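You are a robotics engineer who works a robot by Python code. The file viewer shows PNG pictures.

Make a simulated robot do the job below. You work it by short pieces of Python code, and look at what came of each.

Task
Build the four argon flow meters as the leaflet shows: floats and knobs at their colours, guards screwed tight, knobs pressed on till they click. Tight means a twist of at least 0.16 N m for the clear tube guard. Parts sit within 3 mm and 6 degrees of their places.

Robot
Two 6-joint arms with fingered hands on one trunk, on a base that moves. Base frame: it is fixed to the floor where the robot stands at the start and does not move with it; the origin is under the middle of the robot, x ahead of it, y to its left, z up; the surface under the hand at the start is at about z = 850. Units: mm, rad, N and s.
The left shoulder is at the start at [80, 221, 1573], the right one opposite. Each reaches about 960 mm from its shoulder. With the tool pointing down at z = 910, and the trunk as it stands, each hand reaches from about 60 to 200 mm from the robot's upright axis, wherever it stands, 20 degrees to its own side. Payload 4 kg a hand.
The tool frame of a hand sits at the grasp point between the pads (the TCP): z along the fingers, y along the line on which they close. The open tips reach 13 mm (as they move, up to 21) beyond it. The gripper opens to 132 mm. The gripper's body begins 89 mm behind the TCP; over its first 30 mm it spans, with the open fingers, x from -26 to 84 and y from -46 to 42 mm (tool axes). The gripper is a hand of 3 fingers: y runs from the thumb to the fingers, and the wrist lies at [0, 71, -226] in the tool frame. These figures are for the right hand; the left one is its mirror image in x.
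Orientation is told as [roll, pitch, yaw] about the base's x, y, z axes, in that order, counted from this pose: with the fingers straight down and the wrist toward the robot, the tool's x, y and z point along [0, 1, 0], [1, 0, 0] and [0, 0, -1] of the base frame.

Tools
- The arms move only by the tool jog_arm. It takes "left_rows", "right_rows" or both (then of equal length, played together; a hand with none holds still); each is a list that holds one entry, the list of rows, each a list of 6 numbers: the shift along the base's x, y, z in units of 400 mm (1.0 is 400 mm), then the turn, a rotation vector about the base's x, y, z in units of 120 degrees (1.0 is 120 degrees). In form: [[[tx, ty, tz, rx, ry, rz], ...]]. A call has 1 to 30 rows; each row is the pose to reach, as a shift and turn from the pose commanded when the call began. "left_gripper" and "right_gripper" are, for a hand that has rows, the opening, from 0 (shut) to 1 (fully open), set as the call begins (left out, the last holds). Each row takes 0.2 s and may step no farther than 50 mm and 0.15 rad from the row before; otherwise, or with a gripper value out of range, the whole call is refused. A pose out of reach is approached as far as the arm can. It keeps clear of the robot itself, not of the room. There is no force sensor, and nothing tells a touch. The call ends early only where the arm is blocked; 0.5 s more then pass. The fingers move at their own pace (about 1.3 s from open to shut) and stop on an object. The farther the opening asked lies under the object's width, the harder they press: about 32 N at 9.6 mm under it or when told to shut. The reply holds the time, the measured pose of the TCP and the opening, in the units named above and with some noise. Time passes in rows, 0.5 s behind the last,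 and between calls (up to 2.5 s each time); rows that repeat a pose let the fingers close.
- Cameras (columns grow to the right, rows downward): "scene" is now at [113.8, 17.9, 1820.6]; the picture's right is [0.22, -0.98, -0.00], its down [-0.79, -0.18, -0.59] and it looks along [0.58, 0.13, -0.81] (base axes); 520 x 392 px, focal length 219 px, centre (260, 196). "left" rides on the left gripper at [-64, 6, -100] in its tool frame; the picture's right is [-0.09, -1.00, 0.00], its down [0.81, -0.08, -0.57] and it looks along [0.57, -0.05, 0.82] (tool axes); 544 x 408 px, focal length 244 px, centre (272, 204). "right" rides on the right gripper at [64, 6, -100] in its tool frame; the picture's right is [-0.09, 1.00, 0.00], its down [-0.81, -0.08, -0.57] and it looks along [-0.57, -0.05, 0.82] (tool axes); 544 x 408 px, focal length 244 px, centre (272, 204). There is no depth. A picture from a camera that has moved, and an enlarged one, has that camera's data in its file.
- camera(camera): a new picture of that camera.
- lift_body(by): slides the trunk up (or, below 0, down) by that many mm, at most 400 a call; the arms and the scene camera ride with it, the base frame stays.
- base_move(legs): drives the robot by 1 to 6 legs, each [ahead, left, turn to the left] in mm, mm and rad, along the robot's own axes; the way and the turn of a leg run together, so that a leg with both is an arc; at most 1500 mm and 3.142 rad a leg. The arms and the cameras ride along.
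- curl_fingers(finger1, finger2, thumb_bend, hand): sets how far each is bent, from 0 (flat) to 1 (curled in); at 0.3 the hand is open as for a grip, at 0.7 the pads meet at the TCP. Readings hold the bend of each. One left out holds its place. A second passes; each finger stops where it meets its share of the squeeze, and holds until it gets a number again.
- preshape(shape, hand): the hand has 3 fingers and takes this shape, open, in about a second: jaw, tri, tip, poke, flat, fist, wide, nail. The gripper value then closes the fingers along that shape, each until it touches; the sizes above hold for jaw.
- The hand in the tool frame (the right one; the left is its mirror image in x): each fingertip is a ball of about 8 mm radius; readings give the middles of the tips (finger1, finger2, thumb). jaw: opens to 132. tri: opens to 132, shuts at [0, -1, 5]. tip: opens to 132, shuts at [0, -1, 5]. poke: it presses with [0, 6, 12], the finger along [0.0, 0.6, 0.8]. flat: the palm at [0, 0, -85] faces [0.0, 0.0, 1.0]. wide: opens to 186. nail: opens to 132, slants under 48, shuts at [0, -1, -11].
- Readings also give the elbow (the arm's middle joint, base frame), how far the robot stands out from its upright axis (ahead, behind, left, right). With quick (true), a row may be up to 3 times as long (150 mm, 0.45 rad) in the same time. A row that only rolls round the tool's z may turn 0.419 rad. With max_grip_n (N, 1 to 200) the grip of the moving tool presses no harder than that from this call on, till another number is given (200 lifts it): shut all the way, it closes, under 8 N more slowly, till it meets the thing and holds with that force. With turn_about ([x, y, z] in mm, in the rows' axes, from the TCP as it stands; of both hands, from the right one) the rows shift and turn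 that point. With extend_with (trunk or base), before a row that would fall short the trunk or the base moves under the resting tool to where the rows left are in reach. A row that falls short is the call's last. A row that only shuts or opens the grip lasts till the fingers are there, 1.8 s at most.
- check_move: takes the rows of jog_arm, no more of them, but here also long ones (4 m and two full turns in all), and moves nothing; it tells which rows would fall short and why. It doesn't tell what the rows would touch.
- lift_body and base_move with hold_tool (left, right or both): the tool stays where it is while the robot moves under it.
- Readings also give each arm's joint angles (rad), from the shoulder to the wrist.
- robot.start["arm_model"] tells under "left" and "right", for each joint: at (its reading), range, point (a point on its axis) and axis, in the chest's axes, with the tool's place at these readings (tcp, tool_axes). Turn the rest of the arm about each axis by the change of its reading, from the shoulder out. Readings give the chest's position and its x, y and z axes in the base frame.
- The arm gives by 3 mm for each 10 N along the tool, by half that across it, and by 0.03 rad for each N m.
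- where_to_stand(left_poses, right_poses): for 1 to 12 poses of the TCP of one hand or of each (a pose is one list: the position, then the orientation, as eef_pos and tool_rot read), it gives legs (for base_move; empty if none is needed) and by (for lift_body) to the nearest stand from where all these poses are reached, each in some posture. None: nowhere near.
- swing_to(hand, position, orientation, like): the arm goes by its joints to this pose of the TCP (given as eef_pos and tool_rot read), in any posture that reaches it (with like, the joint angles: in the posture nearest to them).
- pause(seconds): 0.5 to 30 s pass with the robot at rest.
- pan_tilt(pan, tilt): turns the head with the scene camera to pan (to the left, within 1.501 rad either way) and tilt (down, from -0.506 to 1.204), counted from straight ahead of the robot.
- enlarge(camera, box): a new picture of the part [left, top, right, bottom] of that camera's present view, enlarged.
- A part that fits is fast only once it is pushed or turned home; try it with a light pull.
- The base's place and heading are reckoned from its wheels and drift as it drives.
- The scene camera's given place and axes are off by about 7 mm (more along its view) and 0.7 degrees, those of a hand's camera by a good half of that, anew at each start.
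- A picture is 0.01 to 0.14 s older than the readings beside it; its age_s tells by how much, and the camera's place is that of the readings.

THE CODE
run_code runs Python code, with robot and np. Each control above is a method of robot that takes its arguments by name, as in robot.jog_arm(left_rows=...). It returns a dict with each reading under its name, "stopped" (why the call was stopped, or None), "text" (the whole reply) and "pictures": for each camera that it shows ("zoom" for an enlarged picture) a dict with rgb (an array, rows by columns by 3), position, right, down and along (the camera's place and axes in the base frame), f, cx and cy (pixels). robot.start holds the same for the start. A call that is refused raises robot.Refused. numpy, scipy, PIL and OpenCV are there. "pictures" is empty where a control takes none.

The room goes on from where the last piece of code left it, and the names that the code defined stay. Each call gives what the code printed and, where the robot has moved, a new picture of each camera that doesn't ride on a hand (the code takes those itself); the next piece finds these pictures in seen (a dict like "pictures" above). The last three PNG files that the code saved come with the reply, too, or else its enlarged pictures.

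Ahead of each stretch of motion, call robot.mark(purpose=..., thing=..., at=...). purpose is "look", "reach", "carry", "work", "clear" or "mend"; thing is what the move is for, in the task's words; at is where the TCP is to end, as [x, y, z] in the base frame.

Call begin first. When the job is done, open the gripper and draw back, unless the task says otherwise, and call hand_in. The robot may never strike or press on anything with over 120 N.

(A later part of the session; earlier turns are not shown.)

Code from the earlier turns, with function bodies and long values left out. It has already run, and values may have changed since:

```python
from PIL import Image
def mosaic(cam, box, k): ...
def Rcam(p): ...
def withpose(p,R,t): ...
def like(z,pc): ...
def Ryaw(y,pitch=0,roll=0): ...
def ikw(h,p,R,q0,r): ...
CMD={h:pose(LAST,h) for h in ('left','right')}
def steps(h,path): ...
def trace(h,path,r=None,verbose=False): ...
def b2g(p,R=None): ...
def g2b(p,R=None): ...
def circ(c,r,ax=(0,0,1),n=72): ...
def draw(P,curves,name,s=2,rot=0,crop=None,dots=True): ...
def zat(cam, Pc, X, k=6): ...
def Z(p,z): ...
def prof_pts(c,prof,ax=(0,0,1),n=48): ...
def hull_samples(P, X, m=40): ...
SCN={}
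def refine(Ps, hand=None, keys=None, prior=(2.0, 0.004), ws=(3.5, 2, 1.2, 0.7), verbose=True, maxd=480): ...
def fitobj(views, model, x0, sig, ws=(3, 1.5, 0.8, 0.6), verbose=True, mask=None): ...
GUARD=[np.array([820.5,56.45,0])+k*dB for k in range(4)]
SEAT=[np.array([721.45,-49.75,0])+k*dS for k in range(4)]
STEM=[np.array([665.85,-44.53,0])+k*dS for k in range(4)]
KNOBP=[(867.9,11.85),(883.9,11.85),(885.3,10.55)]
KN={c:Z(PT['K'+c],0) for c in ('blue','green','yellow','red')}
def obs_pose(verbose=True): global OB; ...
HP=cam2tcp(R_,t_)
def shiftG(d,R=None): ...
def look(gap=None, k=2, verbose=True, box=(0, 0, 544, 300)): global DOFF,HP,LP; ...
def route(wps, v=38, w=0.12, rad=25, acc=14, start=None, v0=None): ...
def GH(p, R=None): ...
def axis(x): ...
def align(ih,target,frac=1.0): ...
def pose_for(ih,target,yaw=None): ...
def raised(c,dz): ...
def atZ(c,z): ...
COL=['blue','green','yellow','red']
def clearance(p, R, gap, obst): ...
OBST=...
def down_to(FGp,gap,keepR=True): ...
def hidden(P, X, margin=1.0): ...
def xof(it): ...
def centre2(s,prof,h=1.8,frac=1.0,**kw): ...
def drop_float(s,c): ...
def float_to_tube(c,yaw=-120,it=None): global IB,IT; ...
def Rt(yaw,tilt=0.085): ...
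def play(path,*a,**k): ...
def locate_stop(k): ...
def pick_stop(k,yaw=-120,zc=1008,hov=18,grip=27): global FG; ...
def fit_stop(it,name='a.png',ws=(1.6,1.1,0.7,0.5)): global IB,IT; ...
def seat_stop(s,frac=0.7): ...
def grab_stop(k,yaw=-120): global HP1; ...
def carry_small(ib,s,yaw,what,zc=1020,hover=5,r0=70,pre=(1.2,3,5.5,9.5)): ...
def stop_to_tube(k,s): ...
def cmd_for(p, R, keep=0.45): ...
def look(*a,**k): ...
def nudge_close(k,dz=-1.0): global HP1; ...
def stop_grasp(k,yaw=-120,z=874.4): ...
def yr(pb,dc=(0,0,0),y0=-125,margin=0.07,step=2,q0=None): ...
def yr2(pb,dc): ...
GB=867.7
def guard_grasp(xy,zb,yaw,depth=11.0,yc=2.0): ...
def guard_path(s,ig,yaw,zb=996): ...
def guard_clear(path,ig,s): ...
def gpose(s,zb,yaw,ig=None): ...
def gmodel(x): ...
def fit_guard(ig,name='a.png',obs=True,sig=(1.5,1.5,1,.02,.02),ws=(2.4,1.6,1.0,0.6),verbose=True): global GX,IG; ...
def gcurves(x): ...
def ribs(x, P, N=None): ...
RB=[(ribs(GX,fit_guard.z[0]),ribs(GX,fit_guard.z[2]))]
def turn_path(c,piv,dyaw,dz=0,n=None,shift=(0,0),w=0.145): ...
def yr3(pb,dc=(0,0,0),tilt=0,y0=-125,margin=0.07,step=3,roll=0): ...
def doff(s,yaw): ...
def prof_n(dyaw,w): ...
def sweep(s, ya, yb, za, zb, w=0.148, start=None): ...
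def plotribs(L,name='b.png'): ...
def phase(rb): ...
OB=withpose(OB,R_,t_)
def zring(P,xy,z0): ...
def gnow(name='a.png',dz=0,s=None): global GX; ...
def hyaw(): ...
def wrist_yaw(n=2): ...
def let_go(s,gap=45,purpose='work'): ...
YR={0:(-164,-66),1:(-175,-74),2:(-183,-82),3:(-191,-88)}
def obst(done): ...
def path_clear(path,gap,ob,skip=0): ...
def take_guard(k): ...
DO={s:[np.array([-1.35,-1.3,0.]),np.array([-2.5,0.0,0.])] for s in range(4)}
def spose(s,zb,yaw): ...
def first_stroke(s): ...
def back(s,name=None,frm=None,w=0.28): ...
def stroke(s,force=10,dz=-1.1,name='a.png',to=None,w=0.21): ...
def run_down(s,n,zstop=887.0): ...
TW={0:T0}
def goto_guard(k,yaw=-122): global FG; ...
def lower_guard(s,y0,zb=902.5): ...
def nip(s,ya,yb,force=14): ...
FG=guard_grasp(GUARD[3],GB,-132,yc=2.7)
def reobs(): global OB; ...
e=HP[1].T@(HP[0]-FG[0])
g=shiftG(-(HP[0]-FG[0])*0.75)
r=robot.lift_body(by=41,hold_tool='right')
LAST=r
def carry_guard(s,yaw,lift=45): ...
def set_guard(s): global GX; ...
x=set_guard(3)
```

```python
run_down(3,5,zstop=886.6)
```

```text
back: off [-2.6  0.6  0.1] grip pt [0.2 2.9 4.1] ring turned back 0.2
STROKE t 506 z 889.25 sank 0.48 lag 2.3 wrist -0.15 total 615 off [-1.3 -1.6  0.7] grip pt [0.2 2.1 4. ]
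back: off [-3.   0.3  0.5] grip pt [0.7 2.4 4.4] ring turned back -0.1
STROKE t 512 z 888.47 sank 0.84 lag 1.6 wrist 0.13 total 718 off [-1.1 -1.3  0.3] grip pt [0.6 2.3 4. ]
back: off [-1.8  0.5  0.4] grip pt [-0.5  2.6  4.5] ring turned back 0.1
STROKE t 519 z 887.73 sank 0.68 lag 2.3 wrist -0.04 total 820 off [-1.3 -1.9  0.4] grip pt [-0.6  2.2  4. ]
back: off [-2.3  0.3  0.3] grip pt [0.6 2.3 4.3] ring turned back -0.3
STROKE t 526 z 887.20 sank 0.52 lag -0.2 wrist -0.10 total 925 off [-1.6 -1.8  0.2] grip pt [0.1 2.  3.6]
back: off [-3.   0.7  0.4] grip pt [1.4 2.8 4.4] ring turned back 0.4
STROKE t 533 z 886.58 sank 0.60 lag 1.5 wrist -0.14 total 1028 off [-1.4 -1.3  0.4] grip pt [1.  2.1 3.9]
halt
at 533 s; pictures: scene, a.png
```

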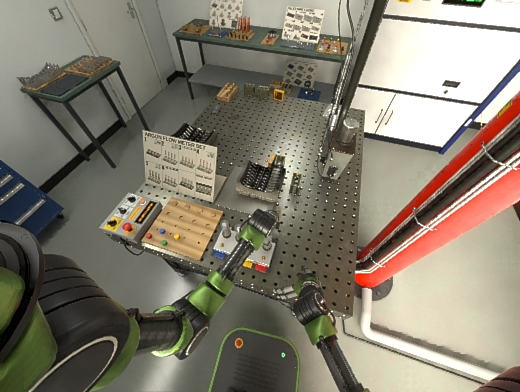

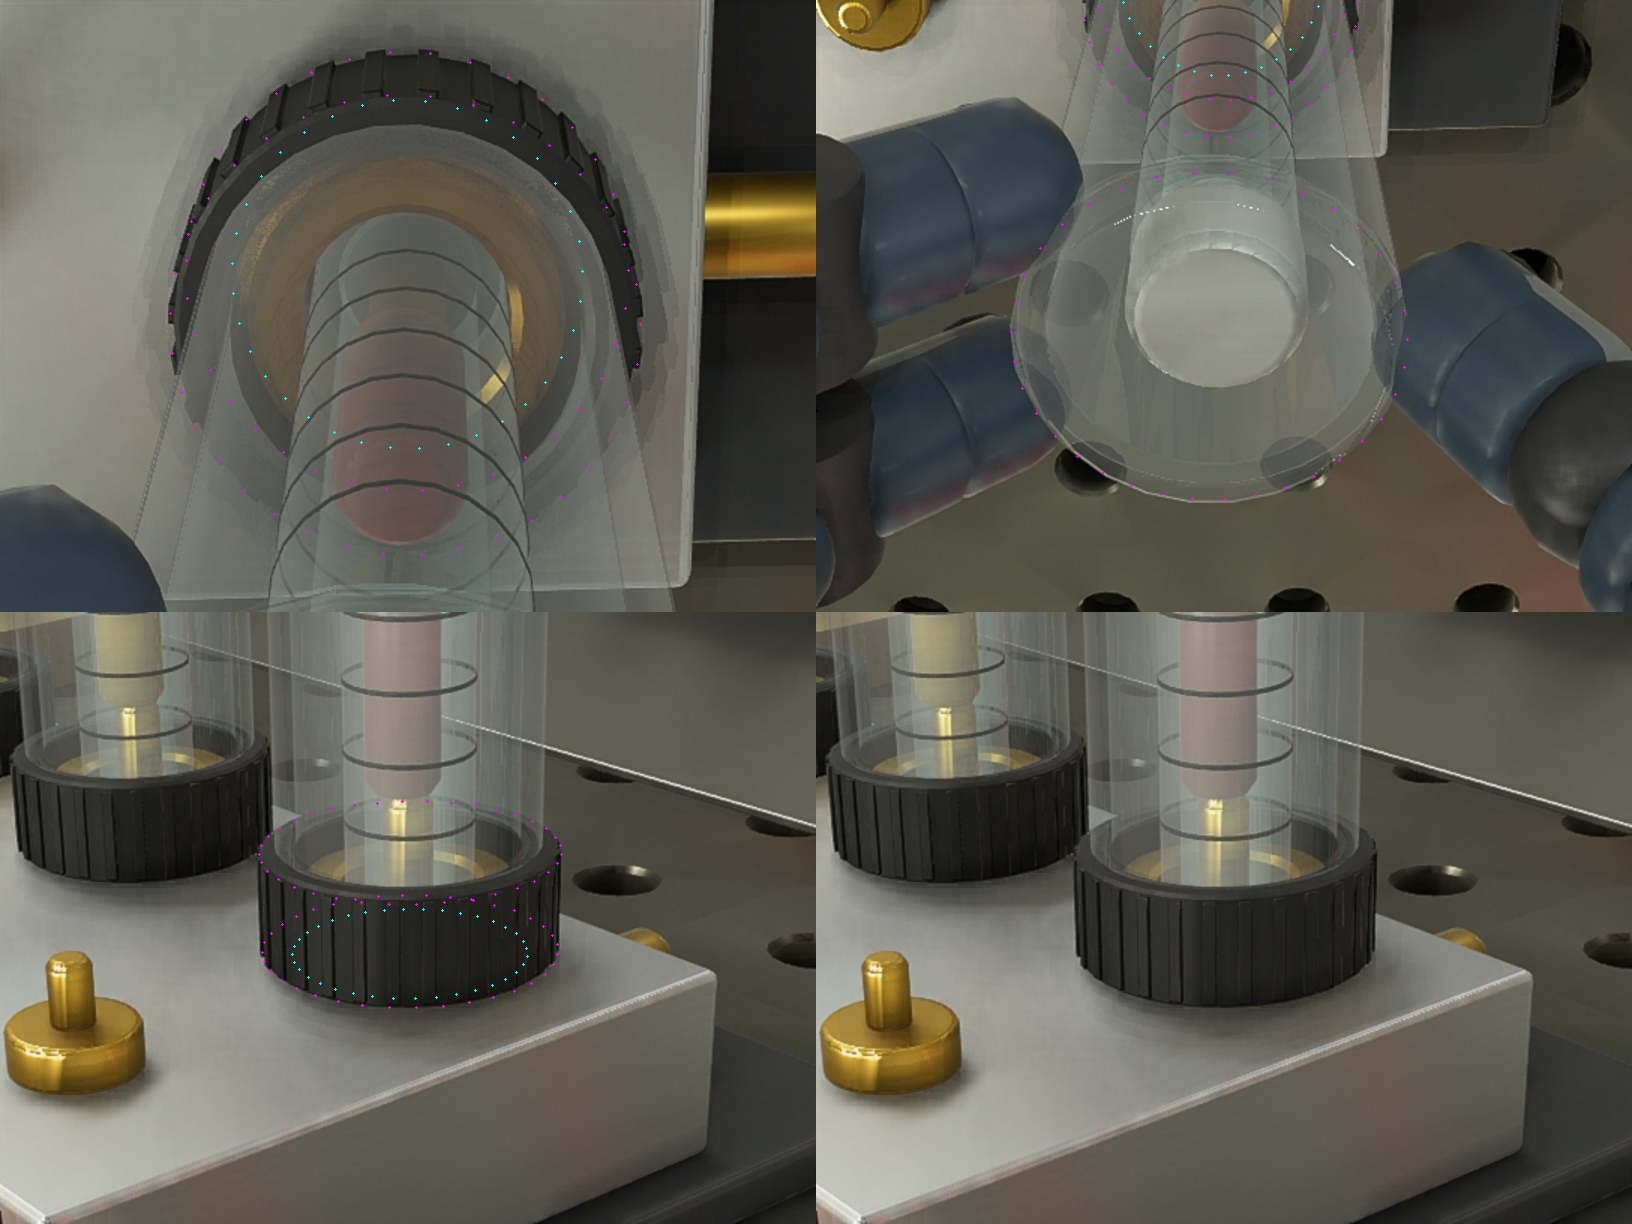

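```python
back(3); to=YR[3][1]-72; x=stroke(3,w=0.15,dz=-0.9,force=14,to=to)
for i in range(2):
    if hyaw()>0.42: break
    play(sweep(3,to,to-11,GX[2]-0.7,GX[2]-0.7,w=0.08),show=False); to-=11; gnow(); print('wrist',hyaw(),phase(RB[-1][1]))
TW[3]=let_go(3,gap=43,purpose='clear'); print(TW)
```

```text
back: off [-2.7  0.4  0.9] grip pt [1.3 2.2 5.1] ring turned back -0.2
STROKE t 539 z 886.10 sank 0.24 lag 6.9 wrist 0.70 total 1093 off [-1.1 -1.1  0.3] grip pt [0.5 2.3 3.7]
t 540.5 gap 42.4 hand rpy [  -0.29   -0.05 -159.37] minus cmd [-1.6 -0.3  0.7] | guard [ 702.75 -246.96  886.21] tilt [ 0.4 -0.5] grip pt [1.3 2.3 4.9]
wrist [0.697 0.695] [0.125 0.125] -> twist 0.33 N m (readings 0.20) rib phase 1.1 -> 1.3
{0: np.float64(0.3168040273365899), 1: np.float64(0.23580401982009058), 2: np.float64(0.3255083526165445), 3: np.float64(0.3323351597366071)}
at 541 s; pictures: scene, a.png
```

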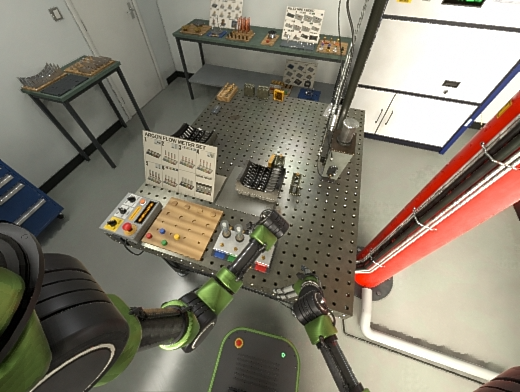

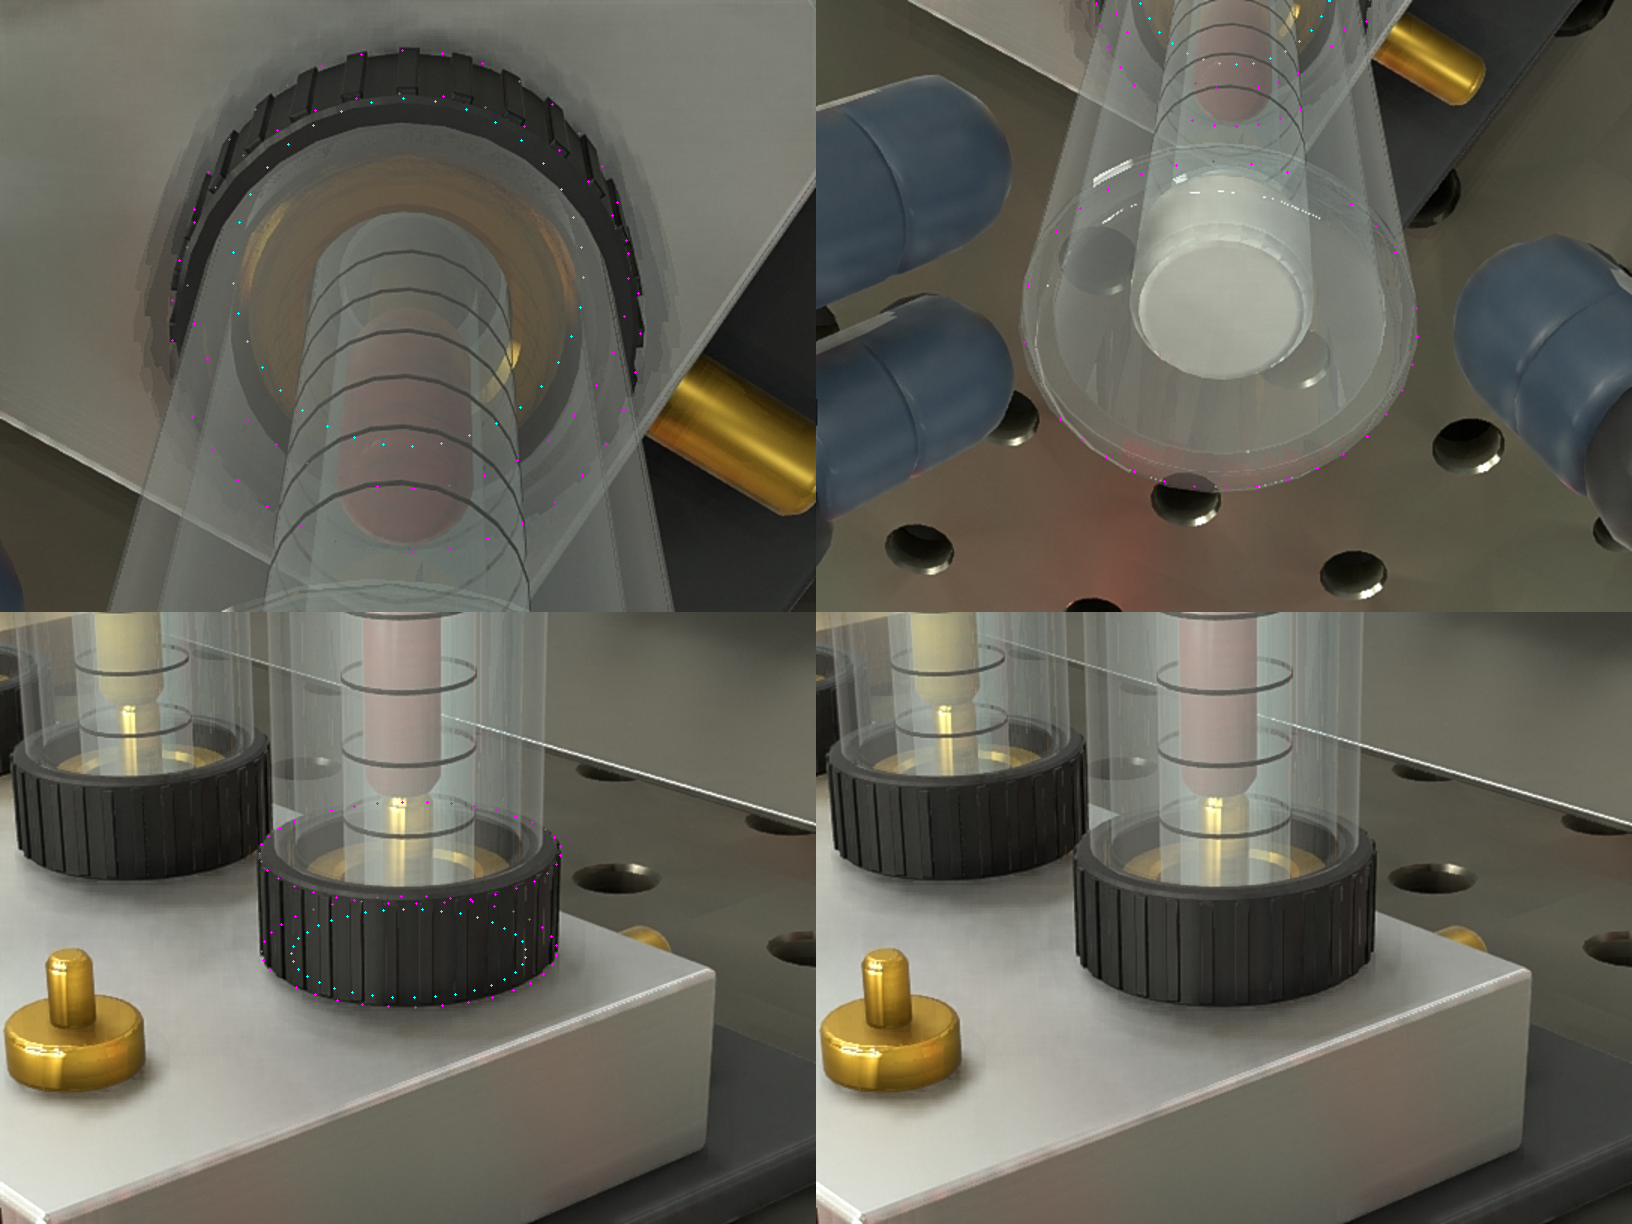

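```python
GOB={'g%d'%k:(SEAT[k],18.5,996.3) for k in range(4)}; GOB.update({'r%d'%k:(SEAT[k],21,902.3) for k in range(4)})
KA=np.array([-0.5,3.0,0])
for y in (-125,-115,-105,-95,-85,-75):
    R=Ryaw(np.radians(y)); print(y,[clearance(Z(STEM[k],902)-R@KA,R,32,GOB)[:2] for k in range(4)])
for c in COL:
    out=[]
    for y in (-125,-110,-95,-80,-65,-50):
        R=Ryaw(np.radians(y)); p=Z(KN[c],879.5)-R@KA
        ob={n:v for n,v in OBST.items() if n!='k'+c}; cl=clearance(p,R,32,ob)[2]; cl.pop('board')
        q,ok=ikw('left',*g2b(p,R),np.array([0.3,0.5,0.9,-0.5,-1.0,-1.8]),LAST); out.append((y,round(float(min(cl.values())),1),ok,round(float(q[2]),2)))
    print(c,out)
z=robot.enlarge(camera='scene',box=[112,196,199,261.6])['pictures']['zoom']; draw(z,[],'a.png',2.5)
```

```text
-125 [('g0', 4.1), ('g1', 4.1), ('g2', 4.1), ('g3', 4.1)]
-115 [('g0', 7.6), ('g1', 7.6), ('g2', 7.6), ('g3', 7.6)]
-105 [('g0', 10.0), ('g1', 10.0), ('g2', 10.0), ('g3', 10.0)]
-95 [('g0', 10.5), ('g1', 10.5), ('g2', 10.5), ('g3', 10.5)]
-85 [('g0', 10.0), ('g1', 10.0), ('g2', 10.0), ('g3', 10.0)]
-75 [('g0', 7.3), ('g1', 7.3), ('g2', 7.3), ('g3', 7.3)]
blue [(-125, 9.2, True, 0.98), (-110, 12.6, True, 0.93), (-95, 19.7, True, 0.86), (-80, 15.3, True, 0.76), (-65, 10.2, True, 0.61), (-50, 9.2, True, 0.32)]
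green [(-125, 15.5, True, 1.26), (-110, 22.5, True, 1.23), (-95, 15.3, True, 1.18), (-80, 8.7, True, 1.12), (-65, 6.2, True, 1.04), (-50, 8.7, True, 0.95)]
yellow [(-125, 32.9, True, 1.22), (-110, 27.9, True, 1.19), (-95, 25.3, True, 1.13), (-80, 17.5, True, 1.06), (-65, 11.1, True, 0.97), (-50, 8.4, True, 0.87)]
red [(-125, 27.1, True, 0.95), (-110, 20.4, True, 0.92), (-95, 13.0, True, 0.85), (-80, 7.8, True, 0.76), (-65, 7.3, True, 0.61), (-50, 9.0, True, 0.33)]
at 541 s; pictures: a.png
```

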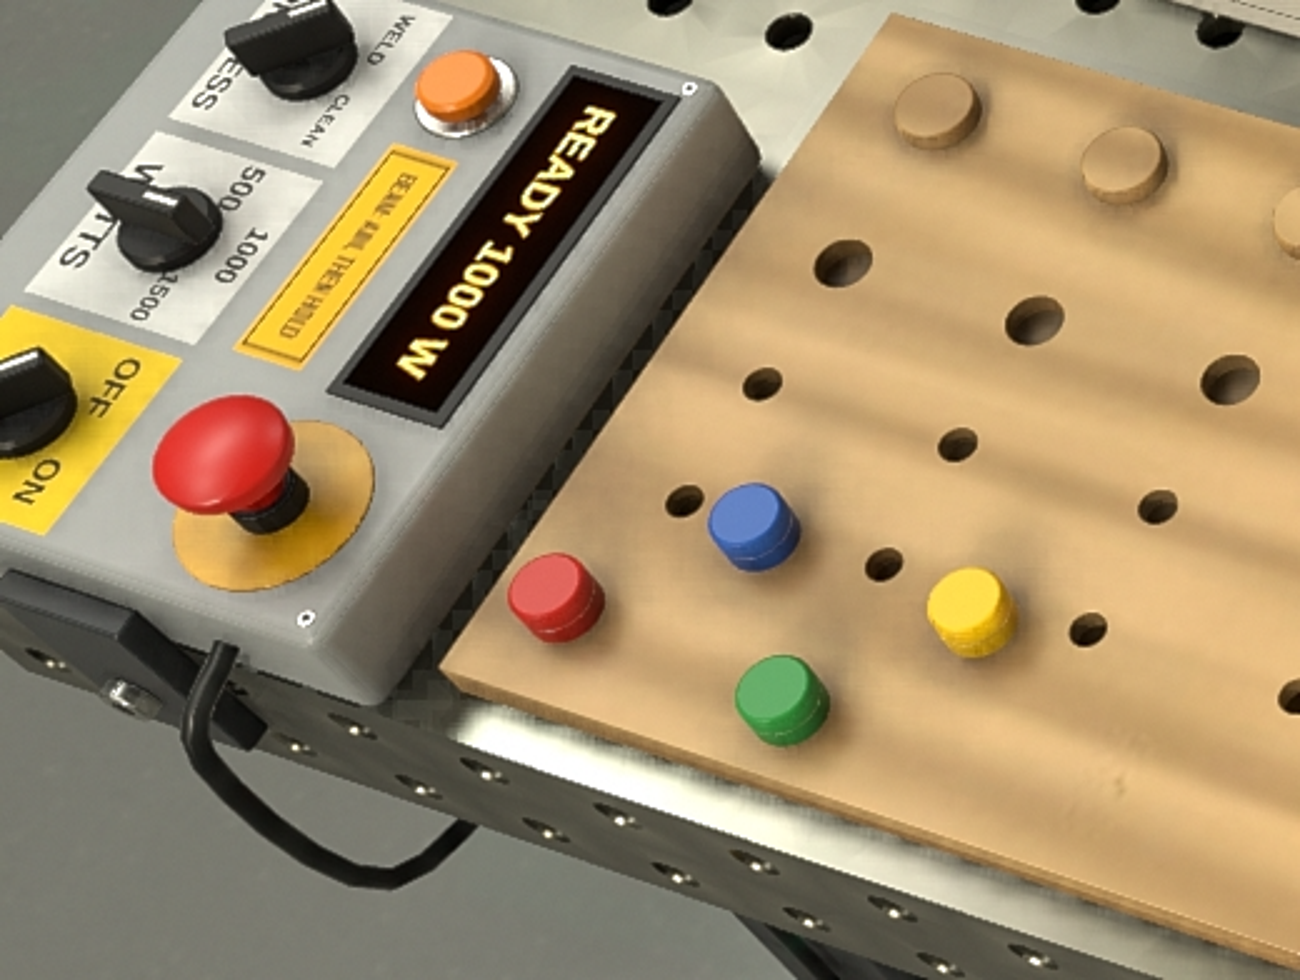

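```python
KZ=879.4
def knob_grasp(c,yaw,z=None):
    R=Ryaw(np.radians(yaw)); return Z(KN[c],KZ if z is None else z)-R@KA,R
def locate_knob(c):
    zl=zat('left',LP,Z(KN[c],877),3.5)
    x=fitobj([(zl,(*HP,LAST['left_finger_gap']))],lambda x:[('hull',prof_pts([x[0],x[1],0],[(h,r+x[2]) for h,r in KNOBP]),'c:'+c if c!='yellow' else 'edge')],[*KN[c][:2],0],[1.5,1.5,.1],ws=(2,1.2,.7))
    print('knob off',x[:2]-KN[c][:2]); KN[c]=Z(x,0); return zl
def allob(skip=()):
    ob=dict(GOB); ob.update({n:v for n,v in OBST.items() if n not in skip}); return ob
def pick_knob(c,yaw,wps,rad,hov=20,gap=33):
    global FG
    FG=knob_grasp(c,yaw); g=GH(*FG); h=raised(g,hov)
    path=route(wps(h)+[h],rad=rad,v=44,w=0.14,acc=15); pc=path_clear(path,gap,allob(),skip=2); print(len(path),trace('left',path),pc,steps('left',path))
    assert pc[1]>3
    robot.mark(purpose='reach',thing='%s knob'%c,at=g[0].tolist())
    play(path,grip=gap); look(); zl=locate_knob(c); FG=knob_grasp(c,yaw); print('hover error',HP[0]-FG[0]-[0,0,hov])
    draw(zl,[circ(Z(KN[c],885.3),10.55),circ(Z(KN[c],867.7),11.85)],'b.png',1.5)
a=CMD['left']
def wps(h): return [atZ(a,1026),(g2b(np.array([672.,-20,1022.])),Ryaw(np.radians(-118)))]
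c='yellow'; FG=knob_grasp(c,-100); g=GH(*FG); h=raised(g,20)
path=route(wps(h)+[(g2b(np.array([663.,165,915.])),h[1]),h],rad=[14,70,20],v=44,w=0.14,acc=15); pc=path_clear(path,43,allob(),skip=2); print(len(path),trace('left',path),pc,steps('left',path))
assert pc[1]>3
robot.mark(purpose='reach',thing='yellow knob',at=g[0].tolist())
play(path[:4],show=False) if False else None
play(path); look(); zl=locate_knob(c); FG=knob_grasp(c,-100); print('hover error',HP[0]-FG[0]-[0,0,20])
draw(zl,[circ(Z(KN[c],885.3),10.55),circ(Z(KN[c],867.7),11.85)],'b.png',1.5)
P,_=mosaic('left',[0,0,544,408],2); P=like(P,LP); draw(P,[],'a.png',1.2); PK1=P
```

```text
15 (np.float64(0.57), array([ 0.472,  0.179,  1.228, -0.638, -1.044, -1.988])) ('kyellow', 12.5, array([663., 183., 899.])) (np.float64(41.650832068245464), 0.1323777839333596)
t 544.6 pos [666.3 182.3 904.6] err [-1.4 -2.3  1.4] rot err [-0.01 -0.06 -0.19] gap 42.8 [[-12.0, 29.0, 6.3], [12.1, 28.4, 4.4], [0.0, -30.7, 3.5]]
refine: n 207 feats 6 med 0.08 shift [-0.67  0.47 -0.07] rot [ 0.02 -0.01 -0.16]
hand [661.638 182.218 899.806] rpy [   0.075    0.012 -100.333] minus cmd [-3.228 -0.901  0.406]
fit [662.23 179.68   0.05] sd [0.1  0.09 0.06] n 40 med 0.05
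knob off [0.074 0.028]
hover error [-1.602 -0.329  0.406]
at 545 s; pictures: scene, b.png, a.png
```

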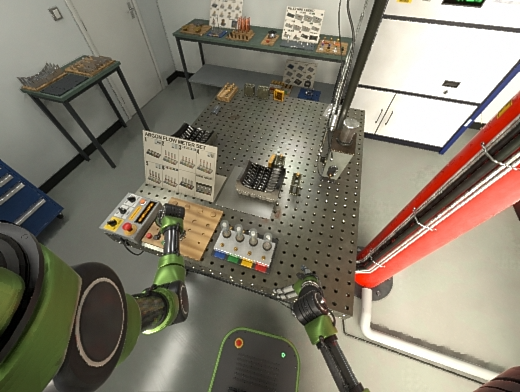

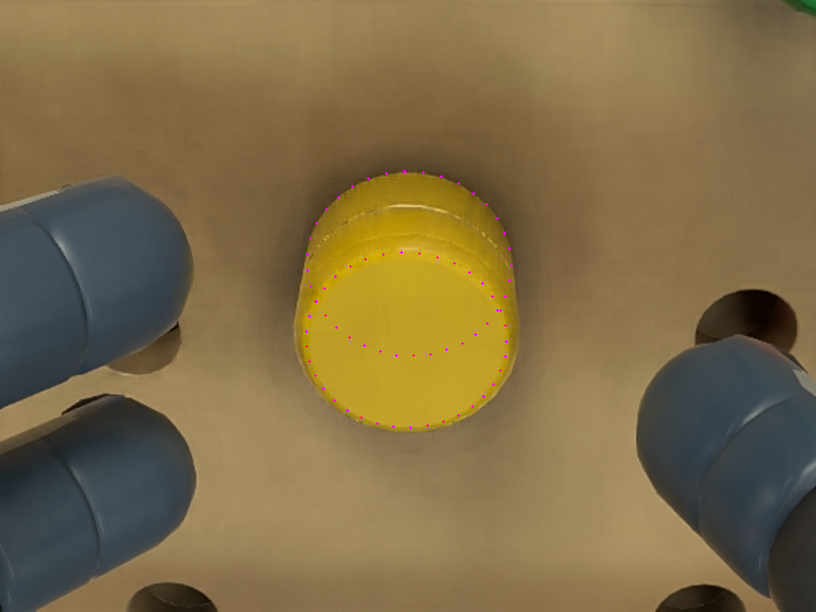

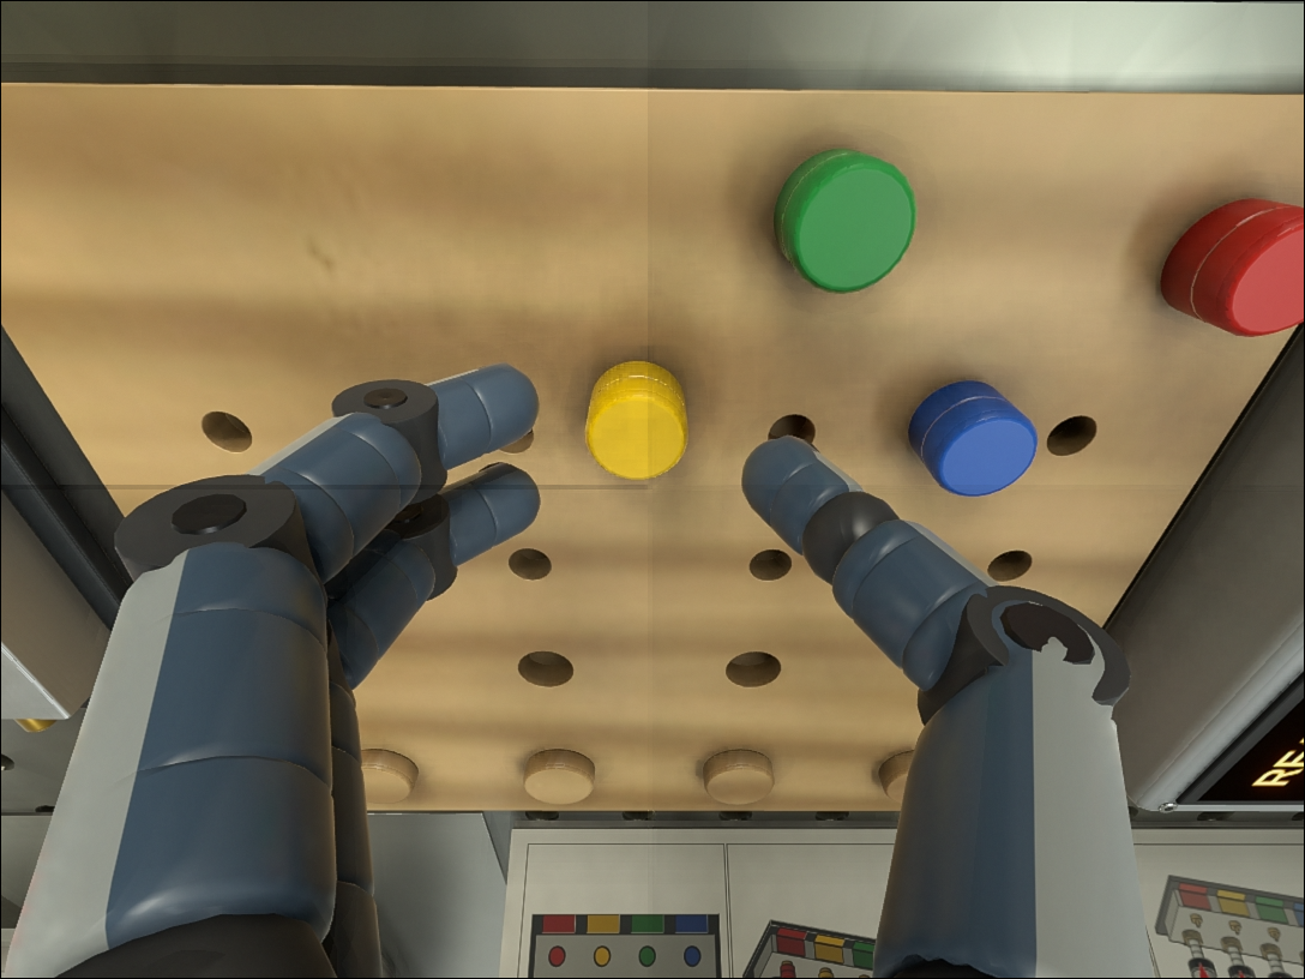

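```python
DOFF=np.array([-2.3,-0.4,0.3]); DMEAN=DOFF.copy()
KP=[(0.0,11.3),(0.6,11.9),(16.2,11.9),(17.6,10.55)]
def kmodel(x,mode='edge'): return [('hull',prof_pts(x[:3],KP,axis(x),n=64),mode),('circ',(x[:3]+axis(x)*17.6,10.5,axis(x)),'edge')]
def fit_knob(ik_,c,name='a.png',obs=True,sig=(1.5,1.5,1.5,.06,.06),ws=(1.8,1.2,0.8,0.5),verbose=True):
    global IK,KX
    x0=xof(ik_); a=axis(x0); mid=x0[:3]+a*9
    zl=zat('left',LP,mid,4.5); views=[(zl,None)]; zo=None
    if obs: zo=zat('right',OB,mid-a*4,6); views.append((zo,None))
    def mk(P,X,n,k):
        ok=~hidden(P,X,0.6)
        if k==1: ok&=(P is zl)&((X-mid)@HP[1][:,0]<-3)
        return ok
    x=fitobj(views,kmodel,x0,sig,ws=ws,mask=mk,verbose=False)
    IK=(HP[1].T@(x[:3]-HP[0]),HP[1].T@axis(x)); KX=x; fit_knob.z=(zl,zo)
    if name:
        cv=lambda P:[(np.repeat(hull_samples(P,prof_pts(x[:3],KP,axis(x)),60)[0],2,0),(255,0,255))]+([(circ(x[:3]+axis(x)*17.6,10.5,axis(x)),(0,255,255))] if P is zl else [])
        im=Image.new('RGB',(1632,612)); im.paste(draw(zl,cv(zl),None,1.5),(0,0))
        if obs: im.paste(draw(zo,cv(zo),None,3,180).crop((408,306,1224,918)),(816,0))
        im.save(name)
    if verbose: print('knob bottom',x[:3].round(2),'tilt',np.degrees(x[3:5]).round(1),'| in hand',IK[0].round(1),IK[1],'sd',fitobj.sd.round(2),'n',fitobj.n,fitobj.med.round(2))
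    return x
def take_knob(c,force=20):
    e=down_to(FG,31); et=HP[1].T@e
    if abs(et[0])>1.3 or abs(et[1])>2 or HP[0][2]>881: return False
    SCN.pop('k'+c); OBST.pop('k'+c)
    robot.mark(purpose='reach',thing='%s knob (close on it)'%c,at=CMD['left'][0].tolist())
    play([CMD['left']],grip=0,force=force); look()
    fit_knob((HP[1].T@(Z(KN[c],867.9)-HP[0]),HP[1].T@np.array([0,0,1.])),c,obs=False,sig=(1.5,1.5,0.3,.06,.06)); return True
print(take_knob('yellow'))
```

```text
t 545.9 pos [666.3 185.2 883.7] err [-2.5  0.5  0.8] rot err [-0.01 -0.06 -0.3 ] gap 31.2 [[-11.6, 22.6, 4.2], [11.6, 23.7, 5.8], [0.2, -23.4, 4.0]]
refine: n 138 feats 5 med 0.07 shift [ 0.18  1.1  -0.52] rot [ 0.01  0.04 -0.19]
hand [662.976 183.58  879.212] rpy [   0.04     0.005 -100.328] minus cmd [-2.982  0.408  0.159]
grasp error [-0.264  1.033 -0.188] tool [-0.445 -0.969  0.188]
t 547.4 pos [666.4 185.1 883.7] err [-2.4  0.4  0.8] rot err [-0.01 -0.06 -0.19] gap 17.8 [[-11.8, 14.9, 5.0], [12.5, 14.7, 5.0], [0.3, -15.3, 3.1]]
refine: n 104 feats 4 med 0.06 shift [ 0.19  1.11 -0.52] rot [-0.01  0.03 -0.19]
hand [663.019 183.454 879.189] rpy [   0.064   -0.01  -100.325] minus cmd [-2.939  0.282  0.136]
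knob bottom [662.31 180.66 868.04] tilt [-1.  -3.9] | in hand [-0.2  2.9 11.2] [-0.003  0.069 -0.998] sd [0.28 0.26 0.28 0.02 0.02] n 36 0.16
True
at 547 s; pictures: scene, a.png
```

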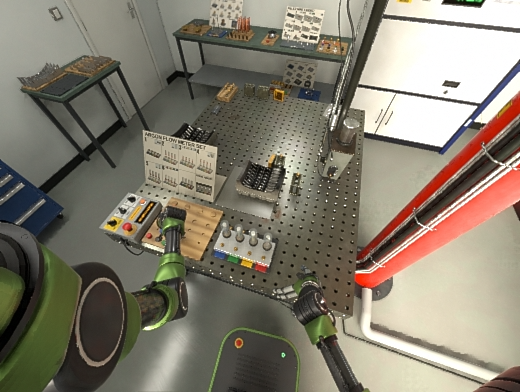

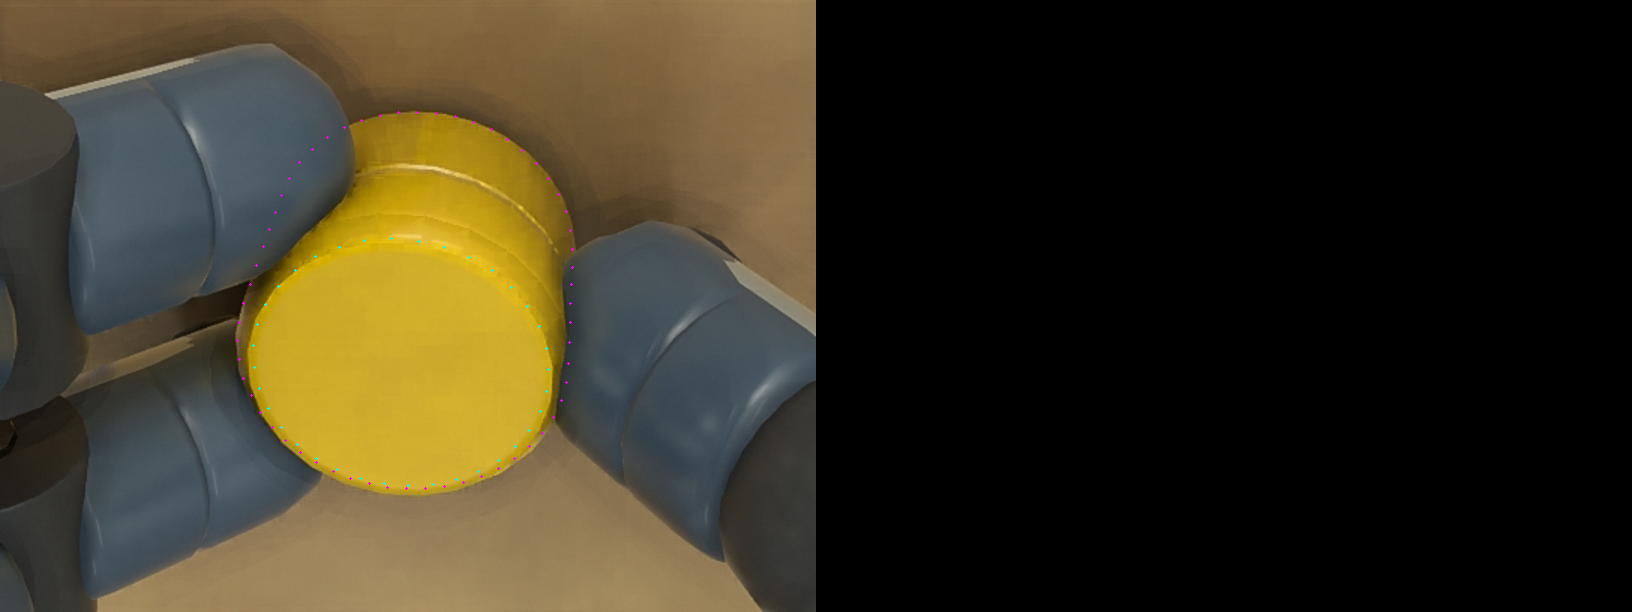

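```python
def kpose(s,zb,yaw=-96,frac=1.0):
    a=IK[1]*frac+np.array([0,0,-1.])*(1-frac); return pose_for((IK[0],a/np.linalg.norm(a)),Z(STEM[s],zb),np.radians(yaw))
def carry_knob(c,zb=905.5,zc=922,pre=None):
    s=COL.index(c); h=GH(*kpose(s,zb)); a=CMD['left']
    w1=raised(a,zc-868); w2=(h[0]+np.array([-5,22,zc-zb-4]),h[1])
    path=route([w1,w2,h],rad=[40,40],v=44,acc=15,v0=6)
    ob=allob(); ob.update({'st%d'%k:(STEM[k],(12 if k in DONEK else 3),(910 if k in DONEK else 900.7)) for k in range(4) if k!=s})
    pc=path_clear(path,18,ob,skip=2); low=[(b2g(p)+b2g(p,R)[1]@IK[0]).round(0) for p,R in path]
    print(len(path),trace('left',path),pc,steps('left',path)); print(np.array(low).T); assert pc[1]>4
    robot.mark(purpose='carry',thing='%s knob to its stem'%c,at=raised(h,-13)[0].tolist())
    play(path); look(); obs_pose(False); x=fit_knob(IK,c); print('off',x[:2]-STEM[s][:2]); return x
DONEK=[]
x=carry_knob('yellow')
```

```text
13 (np.float64(0.34), array([-0.354,  0.098,  1.396, -0.607, -1.661, -1.324])) ('st1', 16.5, array([ 651., -136.,  927.])) (np.float64(39.76790561011905), 0.01712608626843233)
[[ 665.  665.  664.  663.  661.  659.  658.  656.  654.  652.  652.  654.  656.]
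 [ 180.  180.  162.  122.   82.   43.    3.  -37.  -77. -117. -150. -170. -176.]
 [ 873.  892.  918.  921.  921.  920.  920.  919.  919.  918.  914.  908.  905.]]
t 551.3 pos [ 658.5 -171.6  921.4] err [-1.9 -1.1  1.5] rot err [ 0.03  0.14 -0.31] gap 17.9 [[-11.8, 14.9, 5.0], [12.5, 14.7, 5.0], [0.3, -16.0, 3.0]]
refine: n 429 feats 19 med 0.19 shift [ 0.63 -0.02  0.02] rot [ 0.08  0.09 -0.08]
hand [ 654.438 -172.682  916.924] rpy [ -0.356  -3.903 -96.19 ] minus cmd [-1.836 -0.747  0.8  ]
knob bottom [ 653.81 -175.88  906.72] tilt [-0.3  0. ] | in hand [-0.2  2.5 10.4] [-0.011  0.068 -0.998] sd [0.23 0.2  0.19 0.01 0.01] n 42 0.12
off [0.459 0.049]
at 551 s; pictures: scene, a.png
```

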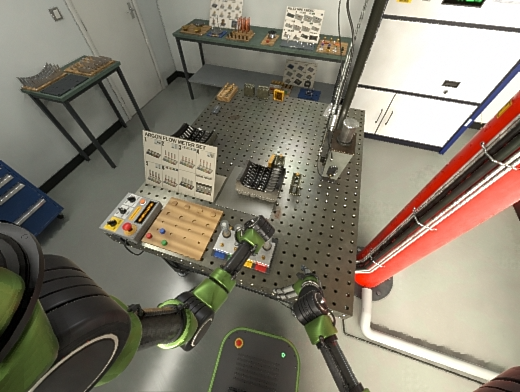

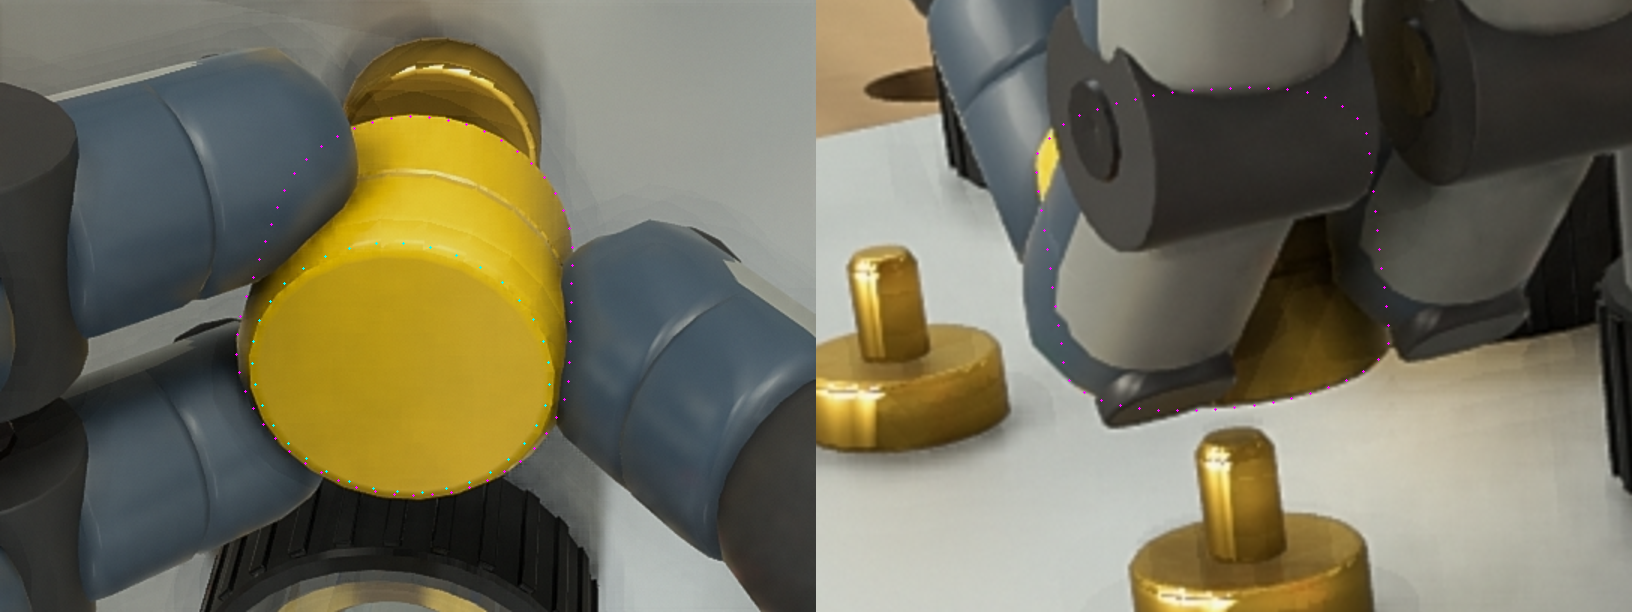

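```python
def knob_to(c,zs,name='a.png',zexp=None):
    s=COL.index(c); path=[align(IK,Z(STEM[s],z),1.0) for z in zs]
    robot.mark(purpose='work',thing='press the %s knob on its stem'%c,at=path[-1][0].tolist())
    SCN.pop('coll%d'%s,None)
    play(path); look(); obs_pose(False); x=fit_knob(IK,c,name); print('off',x[:2]-STEM[s][:2]); return x
x=knob_to('yellow',(903.5,901.2,898.5,895.5))
```

```text
t 552.9 pos [ 659.5 -171.5  909.3] err [-0.8 -0.8  0.3] rot err [ 0.01 -0.14 -0.31] gap 17.9 [[-11.8, 14.9, 5.0], [12.5, 14.7, 5.0], [0.3, -16.0, 3.0]]
refine: n 337 feats 17 med 0.17 shift [-0.11  0.24  0.25] rot [ 0.01  0.02 -0.05]
hand [ 653.926 -172.647  905.455] rpy [ -0.386  -3.908 -96.163] minus cmd [-2.195 -0.469  0.277]
knob bottom [ 653.26 -175.88  895.1 ] tilt [0.4 0.3] | in hand [-0.2  2.6 10.6] [ 0.     0.061 -0.998] sd [0.22 0.2  0.22 0.01 0.02] n 39 0.12
off [-0.089  0.046]
at 553 s; pictures: scene, a.png
```

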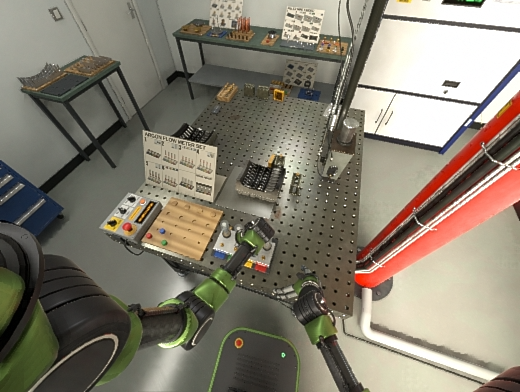

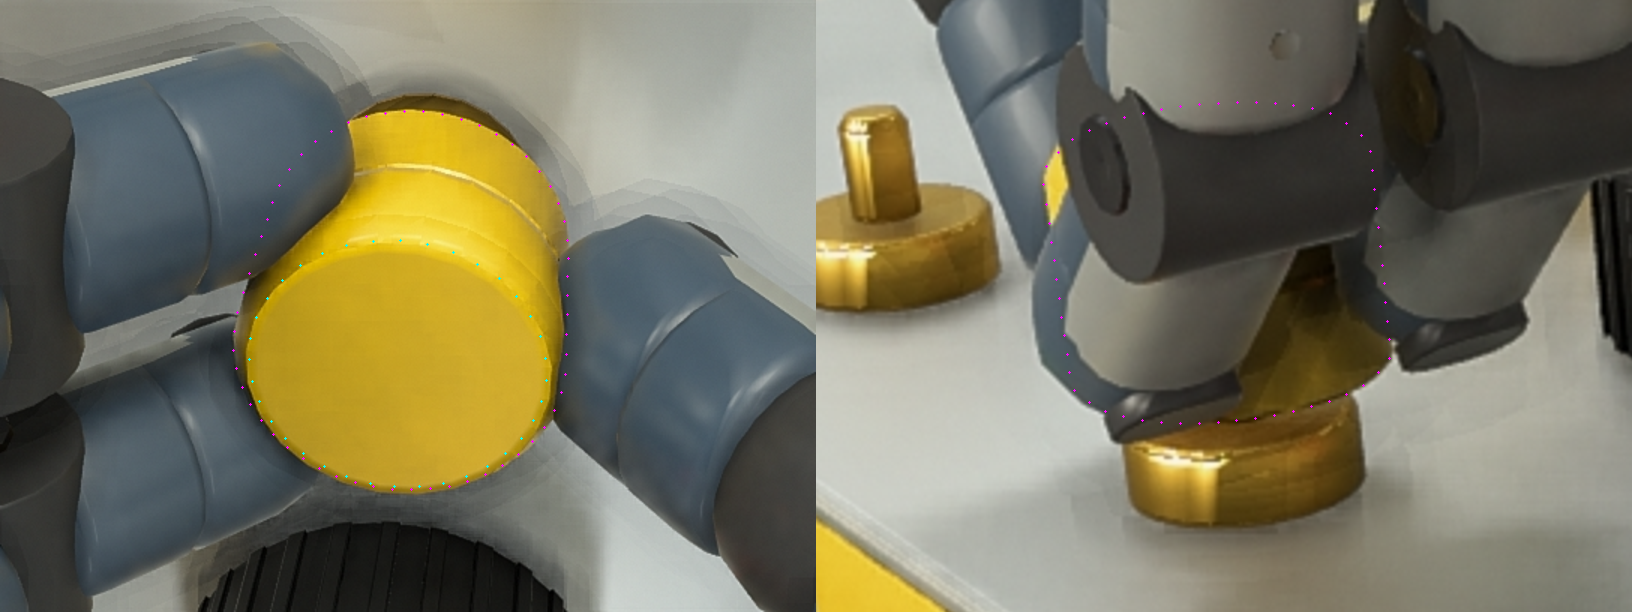

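```python
def press_by(c,ds,name='a.png',what='press the %s knob till it clicks'):
    s=COL.index(c); path=[raised(CMD['left'],d) for d in ds]
    robot.mark(purpose='work',thing=what%c,at=path[-1][0].tolist())
    play(path); look(); obs_pose(False); x=fit_knob(IK,c,name,sig=(1,1,2,.04,.04),ws=(2.2,1.4,0.8,0.5)); print('off',x[:2]-STEM[s][:2],'force about %.0f N'%((look.off[2]-0.3)/0.3)); return x
x=press_by('yellow',(-2.5,-5,-7,-8.4))
```

```text
t 553.9 pos [ 658.9 -171.2  906.5] err [-1.4 -0.5  5.9] rot err [-0.01 -0.26 -0.24] gap 18.1 [[-11.8, 14.9, 5.0], [12.5, 14.7, 5.0], [0.3, -16.0, 3.0]]
refine: n 315 feats 16 med 0.19 shift [0.58 0.31 2.2 ] rot [ 0.04 -0.06 -0.11]
hand [ 653.962 -172.697  901.683] rpy [ -0.274  -3.88  -96.216] minus cmd [-2.159 -0.518  4.905]
knob bottom [ 653.15 -175.96  892.28] tilt [ 0.1 -0.2] | in hand [-0.4  2.7  9.6] [-0.003  0.071 -0.997] sd [0.19 0.19 0.22 0.01 0.01] n 43 0.07
off [-0.202 -0.033] force about 15 N
at 554 s; pictures: scene, a.png
```

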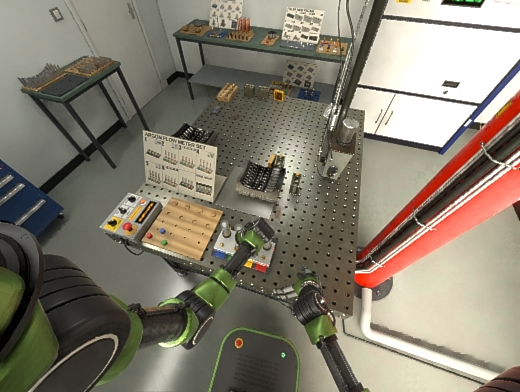

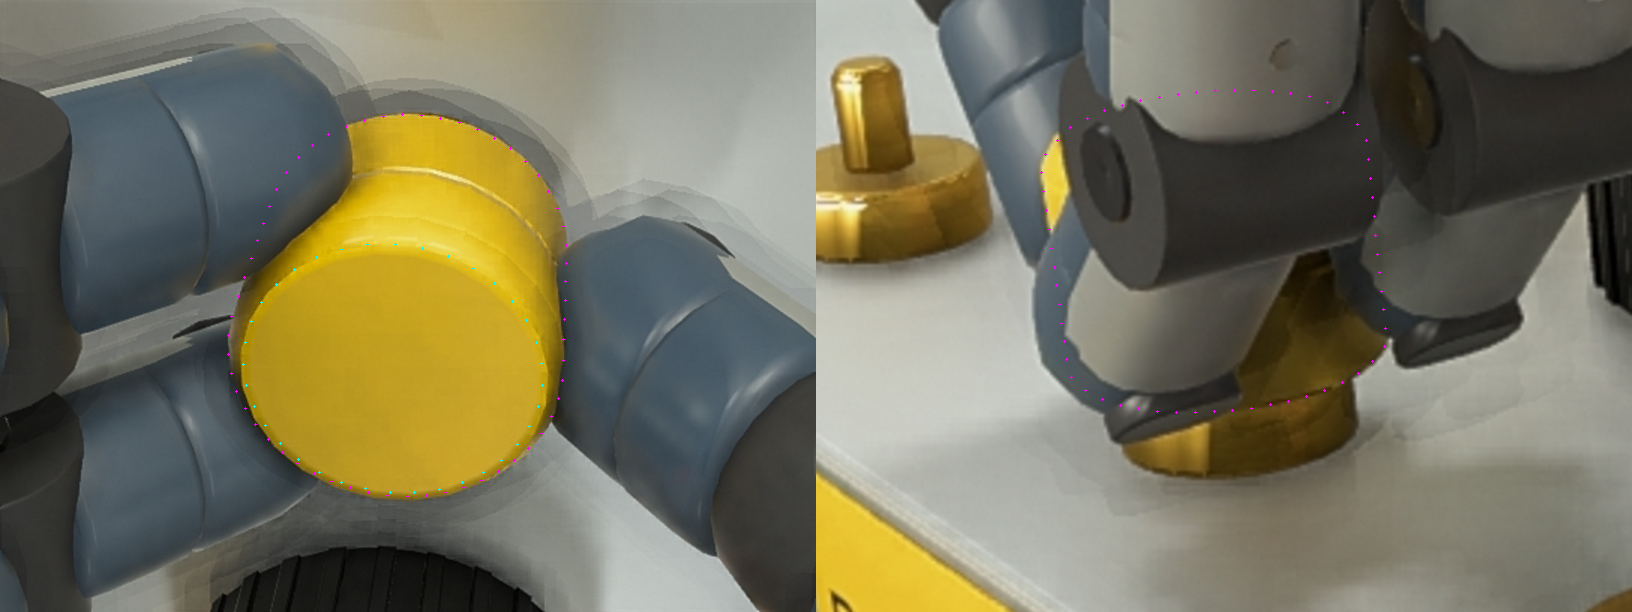

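```python
x=press_by('yellow',(-2.2,-4.0))
```

```text
t 554.9 pos [ 659.3 -171.7  904.4] err [-1.  -1.   7.8] rot err [-0.05 -0.14 -0.19] gap 18.3 [[-11.6, 14.2, 3.2], [11.6, 14.1, 3.7], [0.3, -16.0, 3.0]]
refine: n 303 feats 15 med 0.18 shift [0.71 0.04 3.79] rot [-0.01 -0.06 -0.11]
hand [ 654.137 -173.007  900.265] rpy [ -0.325  -3.981 -96.193] minus cmd [-1.984 -0.828  7.487]
knob bottom [ 653.37 -175.88  892.1 ] tilt [-0.6  0.1] | in hand [-0.4  2.4  8.3] [-0.017  0.07  -0.997] sd [0.18 0.21 0.2  0.01 0.02] n 43 0.07
off [0.018 0.054] force about 24 N
at 555 s; pictures: scene, a.png
```

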